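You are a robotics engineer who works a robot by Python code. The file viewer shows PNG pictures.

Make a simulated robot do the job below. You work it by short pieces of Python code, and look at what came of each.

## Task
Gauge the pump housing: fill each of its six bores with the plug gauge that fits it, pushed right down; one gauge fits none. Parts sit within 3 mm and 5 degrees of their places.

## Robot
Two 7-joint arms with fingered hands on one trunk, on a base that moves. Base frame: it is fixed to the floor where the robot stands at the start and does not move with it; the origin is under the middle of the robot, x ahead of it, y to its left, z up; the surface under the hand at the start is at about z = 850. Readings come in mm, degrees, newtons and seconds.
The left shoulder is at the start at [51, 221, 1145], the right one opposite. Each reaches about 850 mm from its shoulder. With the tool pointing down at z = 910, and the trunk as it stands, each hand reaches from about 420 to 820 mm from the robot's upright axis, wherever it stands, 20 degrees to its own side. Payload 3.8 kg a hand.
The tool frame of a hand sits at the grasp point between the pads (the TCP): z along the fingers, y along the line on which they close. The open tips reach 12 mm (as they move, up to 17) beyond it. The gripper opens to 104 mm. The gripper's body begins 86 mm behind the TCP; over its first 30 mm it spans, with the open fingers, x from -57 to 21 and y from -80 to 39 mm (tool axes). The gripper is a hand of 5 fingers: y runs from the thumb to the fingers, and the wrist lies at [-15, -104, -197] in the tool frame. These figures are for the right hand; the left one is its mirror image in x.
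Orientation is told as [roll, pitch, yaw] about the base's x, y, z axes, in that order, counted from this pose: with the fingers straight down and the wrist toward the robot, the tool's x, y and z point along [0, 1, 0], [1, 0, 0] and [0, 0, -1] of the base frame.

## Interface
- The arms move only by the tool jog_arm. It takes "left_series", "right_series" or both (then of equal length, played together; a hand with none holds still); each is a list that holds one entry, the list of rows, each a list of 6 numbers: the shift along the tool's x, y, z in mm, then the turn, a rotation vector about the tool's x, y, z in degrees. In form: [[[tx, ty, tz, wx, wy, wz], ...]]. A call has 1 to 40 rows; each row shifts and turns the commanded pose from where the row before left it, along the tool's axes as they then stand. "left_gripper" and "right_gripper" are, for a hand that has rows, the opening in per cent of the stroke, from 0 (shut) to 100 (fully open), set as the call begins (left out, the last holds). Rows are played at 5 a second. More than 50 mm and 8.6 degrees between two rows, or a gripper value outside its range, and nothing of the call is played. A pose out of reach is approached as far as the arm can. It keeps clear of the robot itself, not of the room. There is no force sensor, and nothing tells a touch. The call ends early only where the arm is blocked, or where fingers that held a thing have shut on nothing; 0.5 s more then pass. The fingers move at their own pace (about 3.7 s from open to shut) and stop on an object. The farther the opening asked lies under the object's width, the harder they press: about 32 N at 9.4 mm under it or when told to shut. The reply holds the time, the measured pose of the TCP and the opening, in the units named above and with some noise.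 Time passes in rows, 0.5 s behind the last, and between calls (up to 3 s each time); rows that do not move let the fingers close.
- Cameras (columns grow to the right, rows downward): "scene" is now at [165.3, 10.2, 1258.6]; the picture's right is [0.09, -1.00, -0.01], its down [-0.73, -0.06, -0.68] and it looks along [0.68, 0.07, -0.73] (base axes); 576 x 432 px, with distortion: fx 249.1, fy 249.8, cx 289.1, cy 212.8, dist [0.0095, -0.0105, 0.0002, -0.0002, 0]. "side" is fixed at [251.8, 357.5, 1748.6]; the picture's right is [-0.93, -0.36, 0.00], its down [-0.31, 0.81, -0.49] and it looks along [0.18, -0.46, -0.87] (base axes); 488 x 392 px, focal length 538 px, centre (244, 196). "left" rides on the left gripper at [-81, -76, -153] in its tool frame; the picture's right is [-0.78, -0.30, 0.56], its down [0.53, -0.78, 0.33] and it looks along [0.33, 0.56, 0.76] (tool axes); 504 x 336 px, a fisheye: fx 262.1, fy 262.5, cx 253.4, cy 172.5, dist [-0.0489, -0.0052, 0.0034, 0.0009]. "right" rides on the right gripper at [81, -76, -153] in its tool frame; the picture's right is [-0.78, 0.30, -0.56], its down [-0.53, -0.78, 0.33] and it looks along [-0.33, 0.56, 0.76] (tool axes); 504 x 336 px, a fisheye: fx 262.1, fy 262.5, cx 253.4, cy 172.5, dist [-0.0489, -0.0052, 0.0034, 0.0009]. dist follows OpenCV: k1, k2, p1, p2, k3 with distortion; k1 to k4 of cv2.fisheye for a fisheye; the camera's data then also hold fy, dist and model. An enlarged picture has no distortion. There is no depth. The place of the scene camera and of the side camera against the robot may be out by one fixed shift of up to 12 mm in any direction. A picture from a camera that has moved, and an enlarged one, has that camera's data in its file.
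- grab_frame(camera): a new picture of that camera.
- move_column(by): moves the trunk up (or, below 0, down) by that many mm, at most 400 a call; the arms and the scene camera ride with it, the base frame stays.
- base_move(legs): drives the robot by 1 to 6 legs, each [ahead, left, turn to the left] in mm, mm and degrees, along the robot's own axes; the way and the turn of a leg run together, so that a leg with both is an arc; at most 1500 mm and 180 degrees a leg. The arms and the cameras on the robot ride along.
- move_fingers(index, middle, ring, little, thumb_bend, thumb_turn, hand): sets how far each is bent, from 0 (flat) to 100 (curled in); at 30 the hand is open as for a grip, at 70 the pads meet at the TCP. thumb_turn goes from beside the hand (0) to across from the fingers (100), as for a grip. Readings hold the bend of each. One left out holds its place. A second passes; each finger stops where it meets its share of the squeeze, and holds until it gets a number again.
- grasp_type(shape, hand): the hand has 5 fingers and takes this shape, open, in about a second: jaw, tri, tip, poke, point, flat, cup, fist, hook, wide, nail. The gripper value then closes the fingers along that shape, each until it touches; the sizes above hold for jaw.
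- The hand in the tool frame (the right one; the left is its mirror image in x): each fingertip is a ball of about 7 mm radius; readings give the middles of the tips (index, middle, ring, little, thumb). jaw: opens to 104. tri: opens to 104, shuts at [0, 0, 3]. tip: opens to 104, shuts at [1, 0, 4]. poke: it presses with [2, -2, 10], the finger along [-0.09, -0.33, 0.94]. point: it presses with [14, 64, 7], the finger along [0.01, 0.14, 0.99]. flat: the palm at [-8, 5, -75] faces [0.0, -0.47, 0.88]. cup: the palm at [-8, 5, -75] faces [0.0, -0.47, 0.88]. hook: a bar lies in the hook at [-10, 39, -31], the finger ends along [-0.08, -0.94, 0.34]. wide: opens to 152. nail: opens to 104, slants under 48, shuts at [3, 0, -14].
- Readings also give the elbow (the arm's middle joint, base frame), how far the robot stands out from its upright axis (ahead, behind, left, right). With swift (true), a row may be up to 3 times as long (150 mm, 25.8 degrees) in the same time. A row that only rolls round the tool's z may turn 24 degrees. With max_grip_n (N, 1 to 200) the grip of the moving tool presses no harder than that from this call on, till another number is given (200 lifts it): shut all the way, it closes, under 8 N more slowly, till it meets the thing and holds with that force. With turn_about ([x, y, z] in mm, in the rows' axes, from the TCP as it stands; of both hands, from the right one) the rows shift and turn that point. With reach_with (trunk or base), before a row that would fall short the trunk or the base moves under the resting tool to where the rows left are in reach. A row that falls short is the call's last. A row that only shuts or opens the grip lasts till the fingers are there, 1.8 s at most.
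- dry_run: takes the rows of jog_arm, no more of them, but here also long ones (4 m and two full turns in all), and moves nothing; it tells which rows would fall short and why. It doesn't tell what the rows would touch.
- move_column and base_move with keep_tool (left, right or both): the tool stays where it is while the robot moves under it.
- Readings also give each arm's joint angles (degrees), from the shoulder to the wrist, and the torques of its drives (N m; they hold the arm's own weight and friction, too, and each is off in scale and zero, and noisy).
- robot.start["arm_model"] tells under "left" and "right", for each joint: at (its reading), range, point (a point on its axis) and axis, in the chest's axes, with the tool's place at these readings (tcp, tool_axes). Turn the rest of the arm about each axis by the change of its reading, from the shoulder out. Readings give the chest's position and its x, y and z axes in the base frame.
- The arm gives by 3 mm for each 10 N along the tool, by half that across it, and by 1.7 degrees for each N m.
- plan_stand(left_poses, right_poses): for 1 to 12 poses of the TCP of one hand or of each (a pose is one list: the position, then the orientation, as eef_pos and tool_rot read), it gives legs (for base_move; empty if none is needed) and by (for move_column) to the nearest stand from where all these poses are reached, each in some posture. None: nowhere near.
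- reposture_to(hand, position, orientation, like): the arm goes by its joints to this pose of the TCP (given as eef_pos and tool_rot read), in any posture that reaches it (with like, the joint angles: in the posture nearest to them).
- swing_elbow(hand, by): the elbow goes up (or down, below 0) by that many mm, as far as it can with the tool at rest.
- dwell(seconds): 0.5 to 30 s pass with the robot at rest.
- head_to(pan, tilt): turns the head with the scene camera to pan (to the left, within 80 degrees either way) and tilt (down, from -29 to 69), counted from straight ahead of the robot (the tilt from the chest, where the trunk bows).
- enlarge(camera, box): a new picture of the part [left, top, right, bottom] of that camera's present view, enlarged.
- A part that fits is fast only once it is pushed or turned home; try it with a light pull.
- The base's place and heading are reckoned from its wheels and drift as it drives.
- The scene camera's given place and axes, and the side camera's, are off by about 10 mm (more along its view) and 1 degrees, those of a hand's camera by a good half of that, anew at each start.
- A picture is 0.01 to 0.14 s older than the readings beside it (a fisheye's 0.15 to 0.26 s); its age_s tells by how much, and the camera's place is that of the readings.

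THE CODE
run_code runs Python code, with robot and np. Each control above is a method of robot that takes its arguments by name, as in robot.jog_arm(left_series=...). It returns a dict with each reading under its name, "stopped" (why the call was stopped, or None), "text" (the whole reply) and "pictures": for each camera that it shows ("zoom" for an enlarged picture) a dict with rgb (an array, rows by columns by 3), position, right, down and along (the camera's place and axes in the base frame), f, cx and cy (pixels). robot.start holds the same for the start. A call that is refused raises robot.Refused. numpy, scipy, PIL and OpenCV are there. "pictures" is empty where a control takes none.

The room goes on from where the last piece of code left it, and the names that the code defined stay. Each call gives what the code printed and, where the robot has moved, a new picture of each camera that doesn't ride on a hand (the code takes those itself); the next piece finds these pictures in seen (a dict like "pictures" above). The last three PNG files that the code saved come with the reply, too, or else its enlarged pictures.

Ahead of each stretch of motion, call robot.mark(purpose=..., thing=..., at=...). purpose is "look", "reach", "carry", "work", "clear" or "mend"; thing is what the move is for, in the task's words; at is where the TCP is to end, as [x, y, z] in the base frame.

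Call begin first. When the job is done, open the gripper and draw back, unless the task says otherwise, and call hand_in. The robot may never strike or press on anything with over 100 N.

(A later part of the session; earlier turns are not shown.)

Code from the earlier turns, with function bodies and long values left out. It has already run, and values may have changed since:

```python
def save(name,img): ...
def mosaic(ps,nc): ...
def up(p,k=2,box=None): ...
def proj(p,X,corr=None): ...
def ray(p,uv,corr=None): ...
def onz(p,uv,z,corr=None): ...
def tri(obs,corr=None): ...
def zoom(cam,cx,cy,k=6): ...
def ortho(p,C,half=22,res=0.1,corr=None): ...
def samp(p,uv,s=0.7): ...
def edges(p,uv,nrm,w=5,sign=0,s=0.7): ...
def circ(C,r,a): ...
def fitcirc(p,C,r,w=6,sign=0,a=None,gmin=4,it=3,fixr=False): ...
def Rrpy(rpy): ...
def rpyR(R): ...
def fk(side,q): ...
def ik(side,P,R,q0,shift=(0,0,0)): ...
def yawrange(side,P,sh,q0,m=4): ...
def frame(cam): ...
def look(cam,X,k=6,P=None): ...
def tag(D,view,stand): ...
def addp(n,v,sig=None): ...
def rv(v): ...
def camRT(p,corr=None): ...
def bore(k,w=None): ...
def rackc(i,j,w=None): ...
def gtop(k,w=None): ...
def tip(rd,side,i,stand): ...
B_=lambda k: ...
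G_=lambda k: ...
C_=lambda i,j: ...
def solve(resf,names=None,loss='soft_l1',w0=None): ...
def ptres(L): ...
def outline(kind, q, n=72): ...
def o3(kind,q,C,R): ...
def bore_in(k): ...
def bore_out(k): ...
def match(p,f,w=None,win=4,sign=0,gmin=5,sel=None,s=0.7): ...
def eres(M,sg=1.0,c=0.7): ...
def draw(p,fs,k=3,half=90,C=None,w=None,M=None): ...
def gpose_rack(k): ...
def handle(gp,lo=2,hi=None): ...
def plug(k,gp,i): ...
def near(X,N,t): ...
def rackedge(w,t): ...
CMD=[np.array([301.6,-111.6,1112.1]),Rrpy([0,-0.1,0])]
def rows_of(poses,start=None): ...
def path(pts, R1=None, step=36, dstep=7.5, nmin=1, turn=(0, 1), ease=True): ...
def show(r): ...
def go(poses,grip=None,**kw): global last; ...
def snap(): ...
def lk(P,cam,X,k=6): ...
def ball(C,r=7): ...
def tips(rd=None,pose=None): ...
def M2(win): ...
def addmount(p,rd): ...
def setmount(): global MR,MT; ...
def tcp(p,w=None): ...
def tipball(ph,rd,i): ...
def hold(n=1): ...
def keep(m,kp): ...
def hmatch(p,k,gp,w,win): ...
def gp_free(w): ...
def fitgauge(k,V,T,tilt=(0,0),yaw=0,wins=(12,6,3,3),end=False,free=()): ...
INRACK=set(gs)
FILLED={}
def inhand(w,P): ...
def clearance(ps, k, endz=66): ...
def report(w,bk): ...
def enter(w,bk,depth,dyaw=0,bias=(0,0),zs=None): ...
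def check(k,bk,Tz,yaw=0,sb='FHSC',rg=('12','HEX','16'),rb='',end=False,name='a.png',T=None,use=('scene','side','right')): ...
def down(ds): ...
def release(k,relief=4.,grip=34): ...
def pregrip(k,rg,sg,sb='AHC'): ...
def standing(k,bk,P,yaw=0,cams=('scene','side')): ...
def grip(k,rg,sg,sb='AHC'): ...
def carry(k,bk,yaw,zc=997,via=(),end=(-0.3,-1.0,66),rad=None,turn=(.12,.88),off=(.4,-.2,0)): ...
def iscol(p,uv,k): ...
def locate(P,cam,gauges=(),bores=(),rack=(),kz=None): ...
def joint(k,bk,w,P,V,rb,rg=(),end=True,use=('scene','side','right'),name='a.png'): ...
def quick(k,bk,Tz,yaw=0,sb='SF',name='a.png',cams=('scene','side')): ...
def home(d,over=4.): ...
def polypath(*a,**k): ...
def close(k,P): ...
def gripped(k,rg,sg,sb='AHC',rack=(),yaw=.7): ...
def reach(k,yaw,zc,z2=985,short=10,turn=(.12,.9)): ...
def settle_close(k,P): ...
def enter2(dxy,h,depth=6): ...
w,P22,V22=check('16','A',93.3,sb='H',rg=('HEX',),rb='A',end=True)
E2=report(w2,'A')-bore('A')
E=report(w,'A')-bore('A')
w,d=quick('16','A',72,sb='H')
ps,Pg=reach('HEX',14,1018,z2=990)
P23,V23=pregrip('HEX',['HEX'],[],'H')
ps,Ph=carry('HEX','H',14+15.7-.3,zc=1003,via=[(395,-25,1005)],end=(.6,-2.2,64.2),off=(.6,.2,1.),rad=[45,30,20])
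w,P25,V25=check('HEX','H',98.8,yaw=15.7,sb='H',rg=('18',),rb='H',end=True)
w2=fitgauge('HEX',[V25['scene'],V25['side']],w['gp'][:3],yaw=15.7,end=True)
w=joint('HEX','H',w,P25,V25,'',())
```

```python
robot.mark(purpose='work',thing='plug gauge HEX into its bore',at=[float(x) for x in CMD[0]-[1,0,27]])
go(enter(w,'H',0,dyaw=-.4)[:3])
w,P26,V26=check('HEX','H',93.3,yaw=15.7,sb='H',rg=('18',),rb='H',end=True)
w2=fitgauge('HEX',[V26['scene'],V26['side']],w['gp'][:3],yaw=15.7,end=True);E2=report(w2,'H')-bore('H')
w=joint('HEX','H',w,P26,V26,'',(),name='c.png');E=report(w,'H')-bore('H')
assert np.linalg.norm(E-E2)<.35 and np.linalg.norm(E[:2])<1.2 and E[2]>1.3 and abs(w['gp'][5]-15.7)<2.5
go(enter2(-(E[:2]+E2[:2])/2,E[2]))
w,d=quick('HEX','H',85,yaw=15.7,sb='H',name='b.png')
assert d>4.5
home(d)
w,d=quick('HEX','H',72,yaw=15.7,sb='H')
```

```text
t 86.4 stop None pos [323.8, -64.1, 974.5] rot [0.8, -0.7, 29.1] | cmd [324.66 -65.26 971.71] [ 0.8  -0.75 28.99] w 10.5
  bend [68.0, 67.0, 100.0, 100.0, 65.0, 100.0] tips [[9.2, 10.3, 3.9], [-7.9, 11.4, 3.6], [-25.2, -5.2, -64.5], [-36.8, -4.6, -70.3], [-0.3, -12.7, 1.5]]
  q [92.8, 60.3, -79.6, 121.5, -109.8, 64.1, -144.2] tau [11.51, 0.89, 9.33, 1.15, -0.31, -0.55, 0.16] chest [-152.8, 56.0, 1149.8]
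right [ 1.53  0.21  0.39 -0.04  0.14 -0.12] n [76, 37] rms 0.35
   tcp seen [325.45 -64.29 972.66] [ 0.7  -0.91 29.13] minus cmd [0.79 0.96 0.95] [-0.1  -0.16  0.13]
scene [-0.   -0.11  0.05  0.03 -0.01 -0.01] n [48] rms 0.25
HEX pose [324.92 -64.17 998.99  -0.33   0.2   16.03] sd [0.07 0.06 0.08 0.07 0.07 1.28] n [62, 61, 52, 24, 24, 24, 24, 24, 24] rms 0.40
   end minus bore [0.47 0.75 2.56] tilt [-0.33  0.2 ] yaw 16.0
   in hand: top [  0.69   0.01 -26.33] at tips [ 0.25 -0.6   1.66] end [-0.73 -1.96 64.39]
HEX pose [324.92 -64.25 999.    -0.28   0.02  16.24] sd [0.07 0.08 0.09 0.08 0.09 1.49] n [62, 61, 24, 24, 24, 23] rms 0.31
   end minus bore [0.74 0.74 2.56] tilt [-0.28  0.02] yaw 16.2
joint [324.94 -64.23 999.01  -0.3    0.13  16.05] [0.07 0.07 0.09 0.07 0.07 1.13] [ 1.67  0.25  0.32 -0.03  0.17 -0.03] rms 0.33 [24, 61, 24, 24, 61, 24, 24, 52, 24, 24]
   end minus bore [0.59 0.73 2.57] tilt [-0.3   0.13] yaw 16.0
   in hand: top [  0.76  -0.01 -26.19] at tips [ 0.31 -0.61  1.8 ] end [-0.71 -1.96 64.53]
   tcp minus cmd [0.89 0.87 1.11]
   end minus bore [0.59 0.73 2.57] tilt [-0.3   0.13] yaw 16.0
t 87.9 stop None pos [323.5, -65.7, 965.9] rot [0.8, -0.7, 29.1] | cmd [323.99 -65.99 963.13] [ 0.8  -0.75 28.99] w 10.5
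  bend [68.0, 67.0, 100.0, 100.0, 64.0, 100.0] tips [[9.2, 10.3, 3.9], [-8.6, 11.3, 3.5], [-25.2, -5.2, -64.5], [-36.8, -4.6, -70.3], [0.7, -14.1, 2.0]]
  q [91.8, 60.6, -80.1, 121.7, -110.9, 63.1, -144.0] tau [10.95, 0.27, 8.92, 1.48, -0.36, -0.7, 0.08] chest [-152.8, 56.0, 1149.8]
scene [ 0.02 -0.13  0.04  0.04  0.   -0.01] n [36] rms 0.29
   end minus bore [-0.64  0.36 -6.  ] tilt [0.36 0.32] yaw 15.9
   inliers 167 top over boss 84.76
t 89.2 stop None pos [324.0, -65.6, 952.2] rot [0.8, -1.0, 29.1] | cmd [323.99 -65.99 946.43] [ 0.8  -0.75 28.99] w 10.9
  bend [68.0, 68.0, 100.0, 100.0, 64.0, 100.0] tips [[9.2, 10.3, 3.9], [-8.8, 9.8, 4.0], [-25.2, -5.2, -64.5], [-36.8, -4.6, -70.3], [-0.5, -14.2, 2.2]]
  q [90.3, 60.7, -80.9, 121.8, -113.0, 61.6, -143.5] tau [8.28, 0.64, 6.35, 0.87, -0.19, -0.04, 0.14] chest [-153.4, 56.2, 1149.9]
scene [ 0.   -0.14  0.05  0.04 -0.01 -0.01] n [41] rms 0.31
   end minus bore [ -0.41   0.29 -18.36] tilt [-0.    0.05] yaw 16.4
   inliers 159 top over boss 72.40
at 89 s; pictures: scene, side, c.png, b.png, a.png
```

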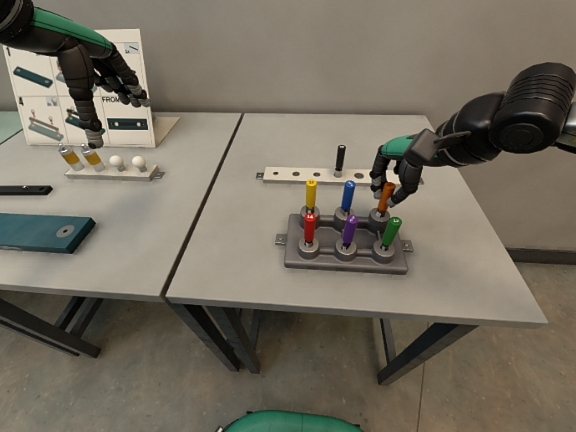

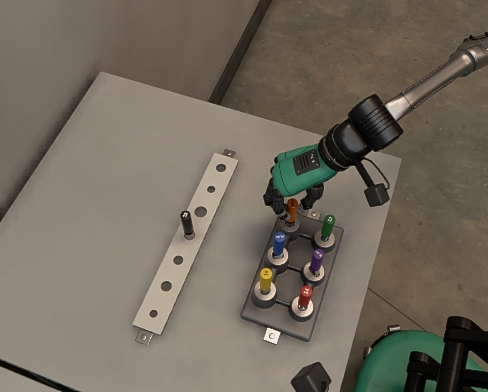

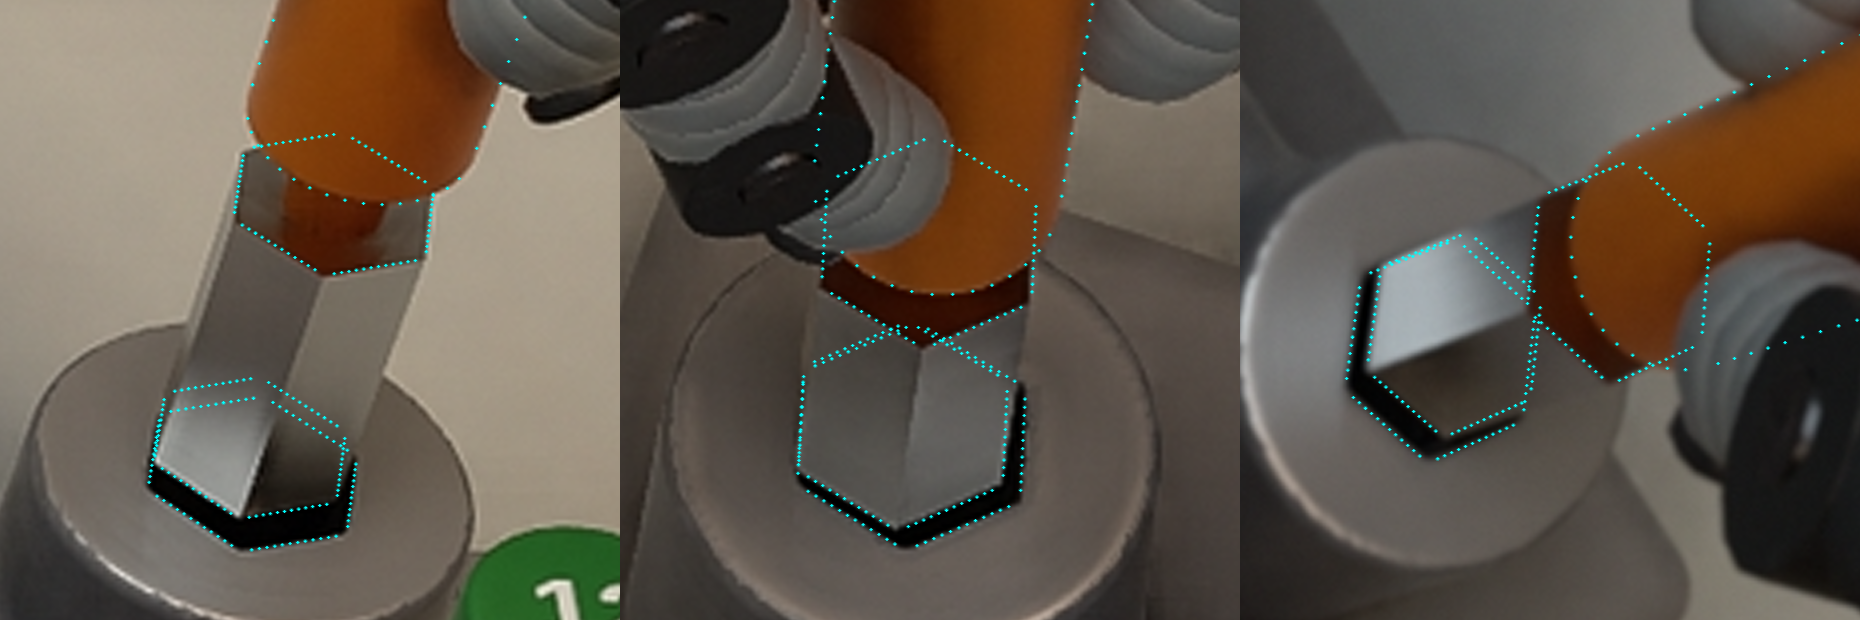

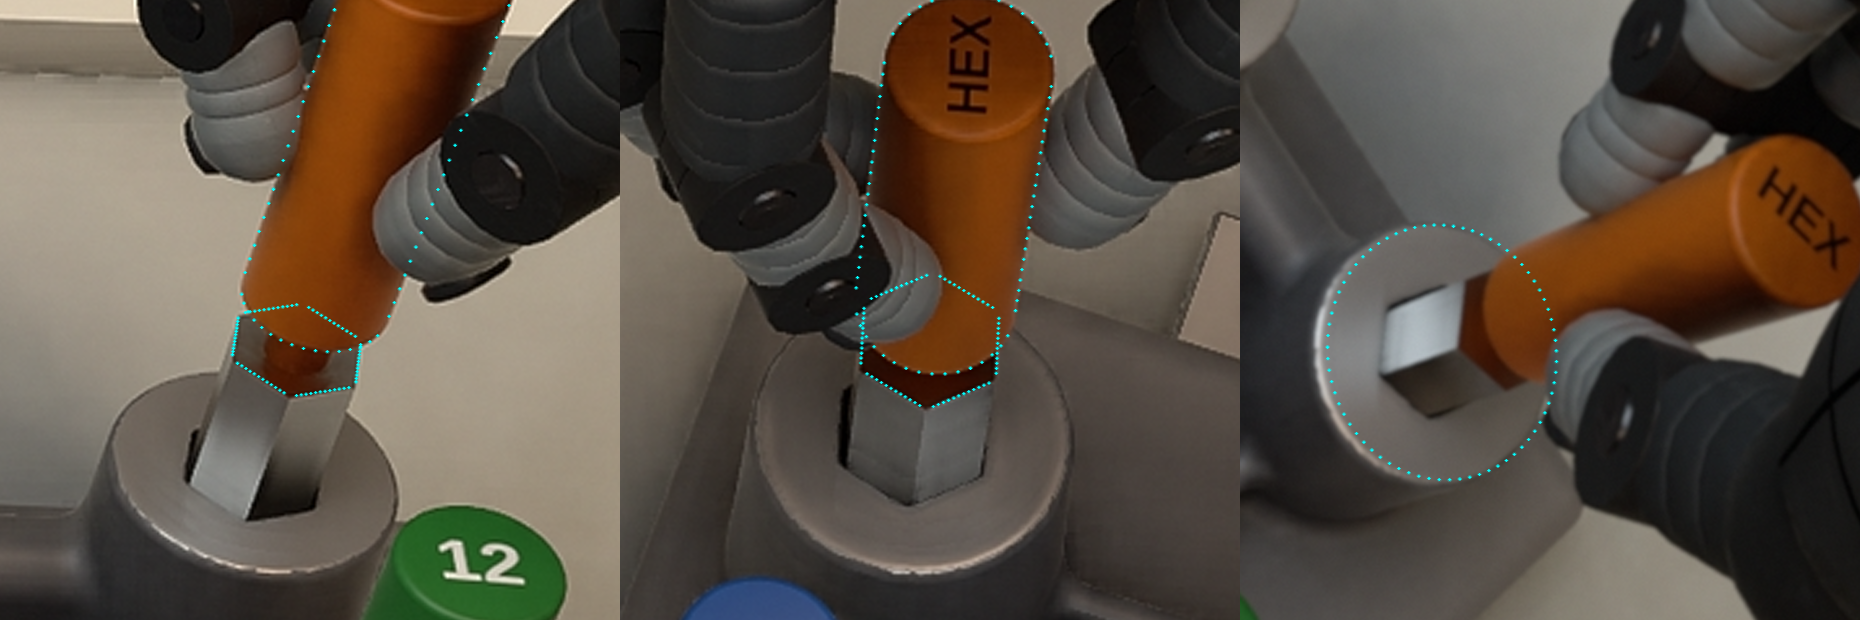

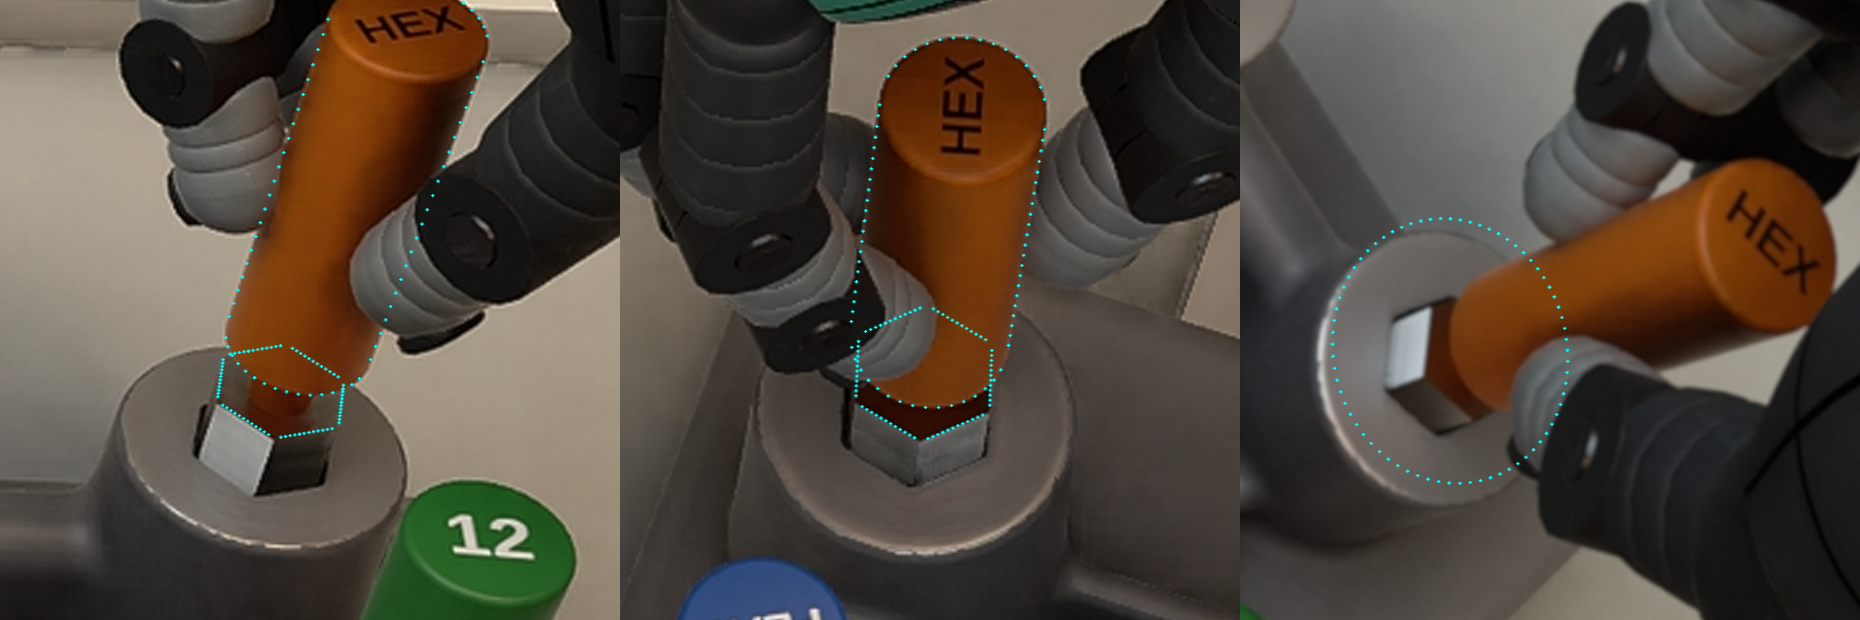

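```python
FILLED['H']='HEX'
Pe=np.array([320,-125,1100.])
robot.mark(purpose='clear',thing='plug gauge HEX',at=[float(x) for x in Pe])
go(down([-2,-2,0]),grip=36)
ps=polypath([np.r_[CMD[0][:2],1050],Pe],Rrpy([0,0,15]),rad=[35],turn=(.35,1),step=28)
d=robot.dry_run(right_series=[rows_of(ps)])['text'];assert d.startswith('every row'),d
go(ps,grip=100)
PF=snap();locate(PF,'scene',['18'],'',rack=[(-1,1),(-1,-1)])
for bk,k in FILLED.items(): standing(k,bk,PF,{'S':55.7,'F':120.5,'H':15.7}.get(bk,0))
save('a.png',mosaic([lk(PF,'scene',(300,0,920),3.2),lk(PF,'side',(295,0,915),3),lk(PF,'right',(295,0,915),1.8)],3))
```

```text
t 90.3 stop None pos [323.8, -65.6, 952.0] rot [0.7, -0.8, 29.1] | cmd [323.99 -65.99 950.43] [ 0.8  -0.75 28.99] w 32.6
  bend [58.0, 58.0, 100.0, 100.0, 56.0, 100.0] tips [[8.7, 23.1, 4.0], [-8.7, 24.6, 4.2], [-25.0, -5.9, -60.7], [-36.5, -6.8, -68.0], [-0.4, -25.4, 2.2]]
  q [90.4, 60.7, -80.8, 121.8, -112.7, 62.0, -143.5] tau [11.11, 0.56, 9.0, 1.9, -0.34, -0.5, 0.1] chest [-152.9, 56.0, 1149.8]
t 92.7 stop None pos [319.3, -125.1, 1100.6] rot [0.1, -0.2, 15.1] | cmd [ 320. -125. 1100.] [ 0.  0. 15.] w 103.5
  bend [30.0, 30.0, 95.0, 96.0, 30.0, 97.0] tips [[8.7, 59.7, 2.1], [-9.9, 59.5, 4.5], [-25.1, -6.4, -54.9], [-37.6, -7.4, -62.0], [-0.1, -60.0, 1.4]]
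  q [105.8, 63.0, -71.2, 118.1, -98.8, 82.6, -139.5] tau [10.47, -0.63, 8.33, 0.78, -0.42, -0.5, 0.17] chest [-154.5, 57.1, 1150.9]
scene [ 0.17 -0.21  0.37  0.02 -0.   -0.01] n [75, 52, 46] rms 0.20
14 pose [256.78  65.42 962.82  -0.01   0.02   0.03] sd [ 0.07  0.07  0.09  0.1   0.1  15.  ] n [76, 66, 29, 23] rms 0.37
   top over the boss 71.97
12 pose [258.31 -66.27 962.85   0.15  -0.05  -0.04] sd [ 0.07  0.07  0.09  0.1   0.1  14.99] n [76, 71, 29, 29] rms 0.36
   top over the boss 72.00
SLOT pose [257.62  -0.39 962.76  -0.16   0.22  56.41] sd [0.08 0.08 0.1  0.12 0.13 1.24] n [74, 72, 25, 17] rms 0.43
   top over the boss 71.91
FLAT pose [323.48   0.41 977.81   0.1    0.04 120.03] sd [0.08 0.07 0.09 0.1  0.12 1.14] n [76, 53, 30, 30] rms 0.30
   top over the boss 72.13
16 pose [322.55  66.09 977.84   0.04  -0.03   1.33] sd [0.07 0.06 0.09 0.11 0.11 5.75] n [76, 74, 20, 29] rms 0.35
   top over the boss 72.15
HEX pose [323.79 -65.42 977.81   0.15  -0.05  16.82] sd [0.07 0.07 0.09 0.11 0.11 2.12] n [75, 76, 20, 24] rms 0.31
   top over the boss 72.13
at 93 s; pictures: scene, side, a.png
```

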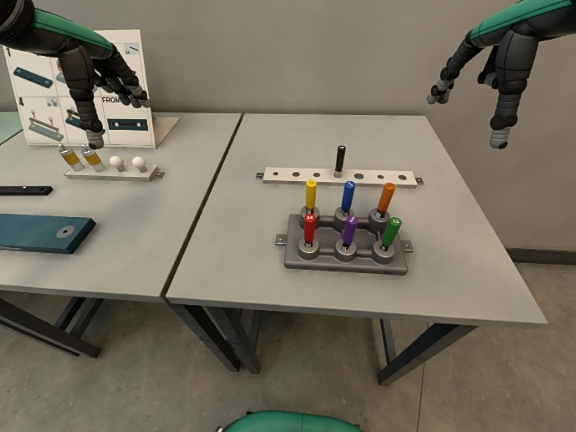

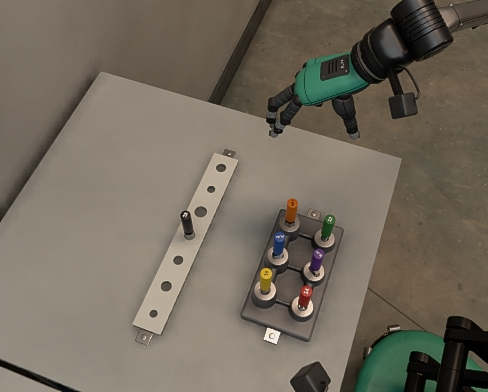

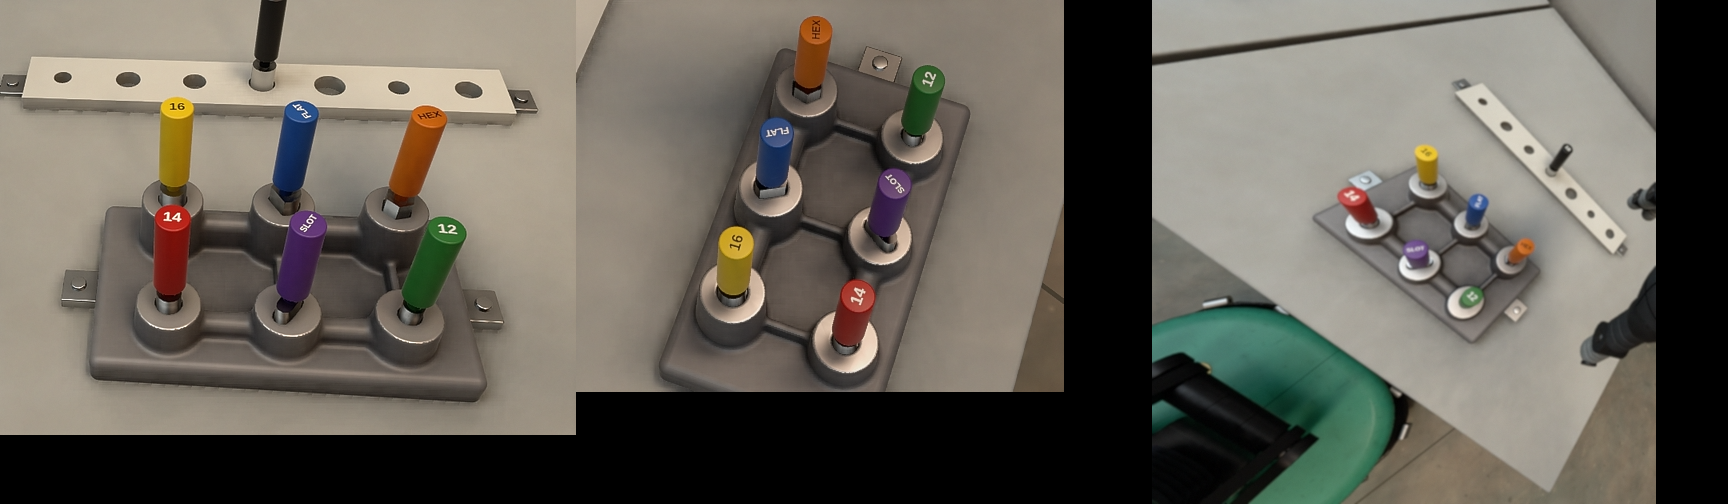

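Request:
hand_in()

```text
Handed in.
```

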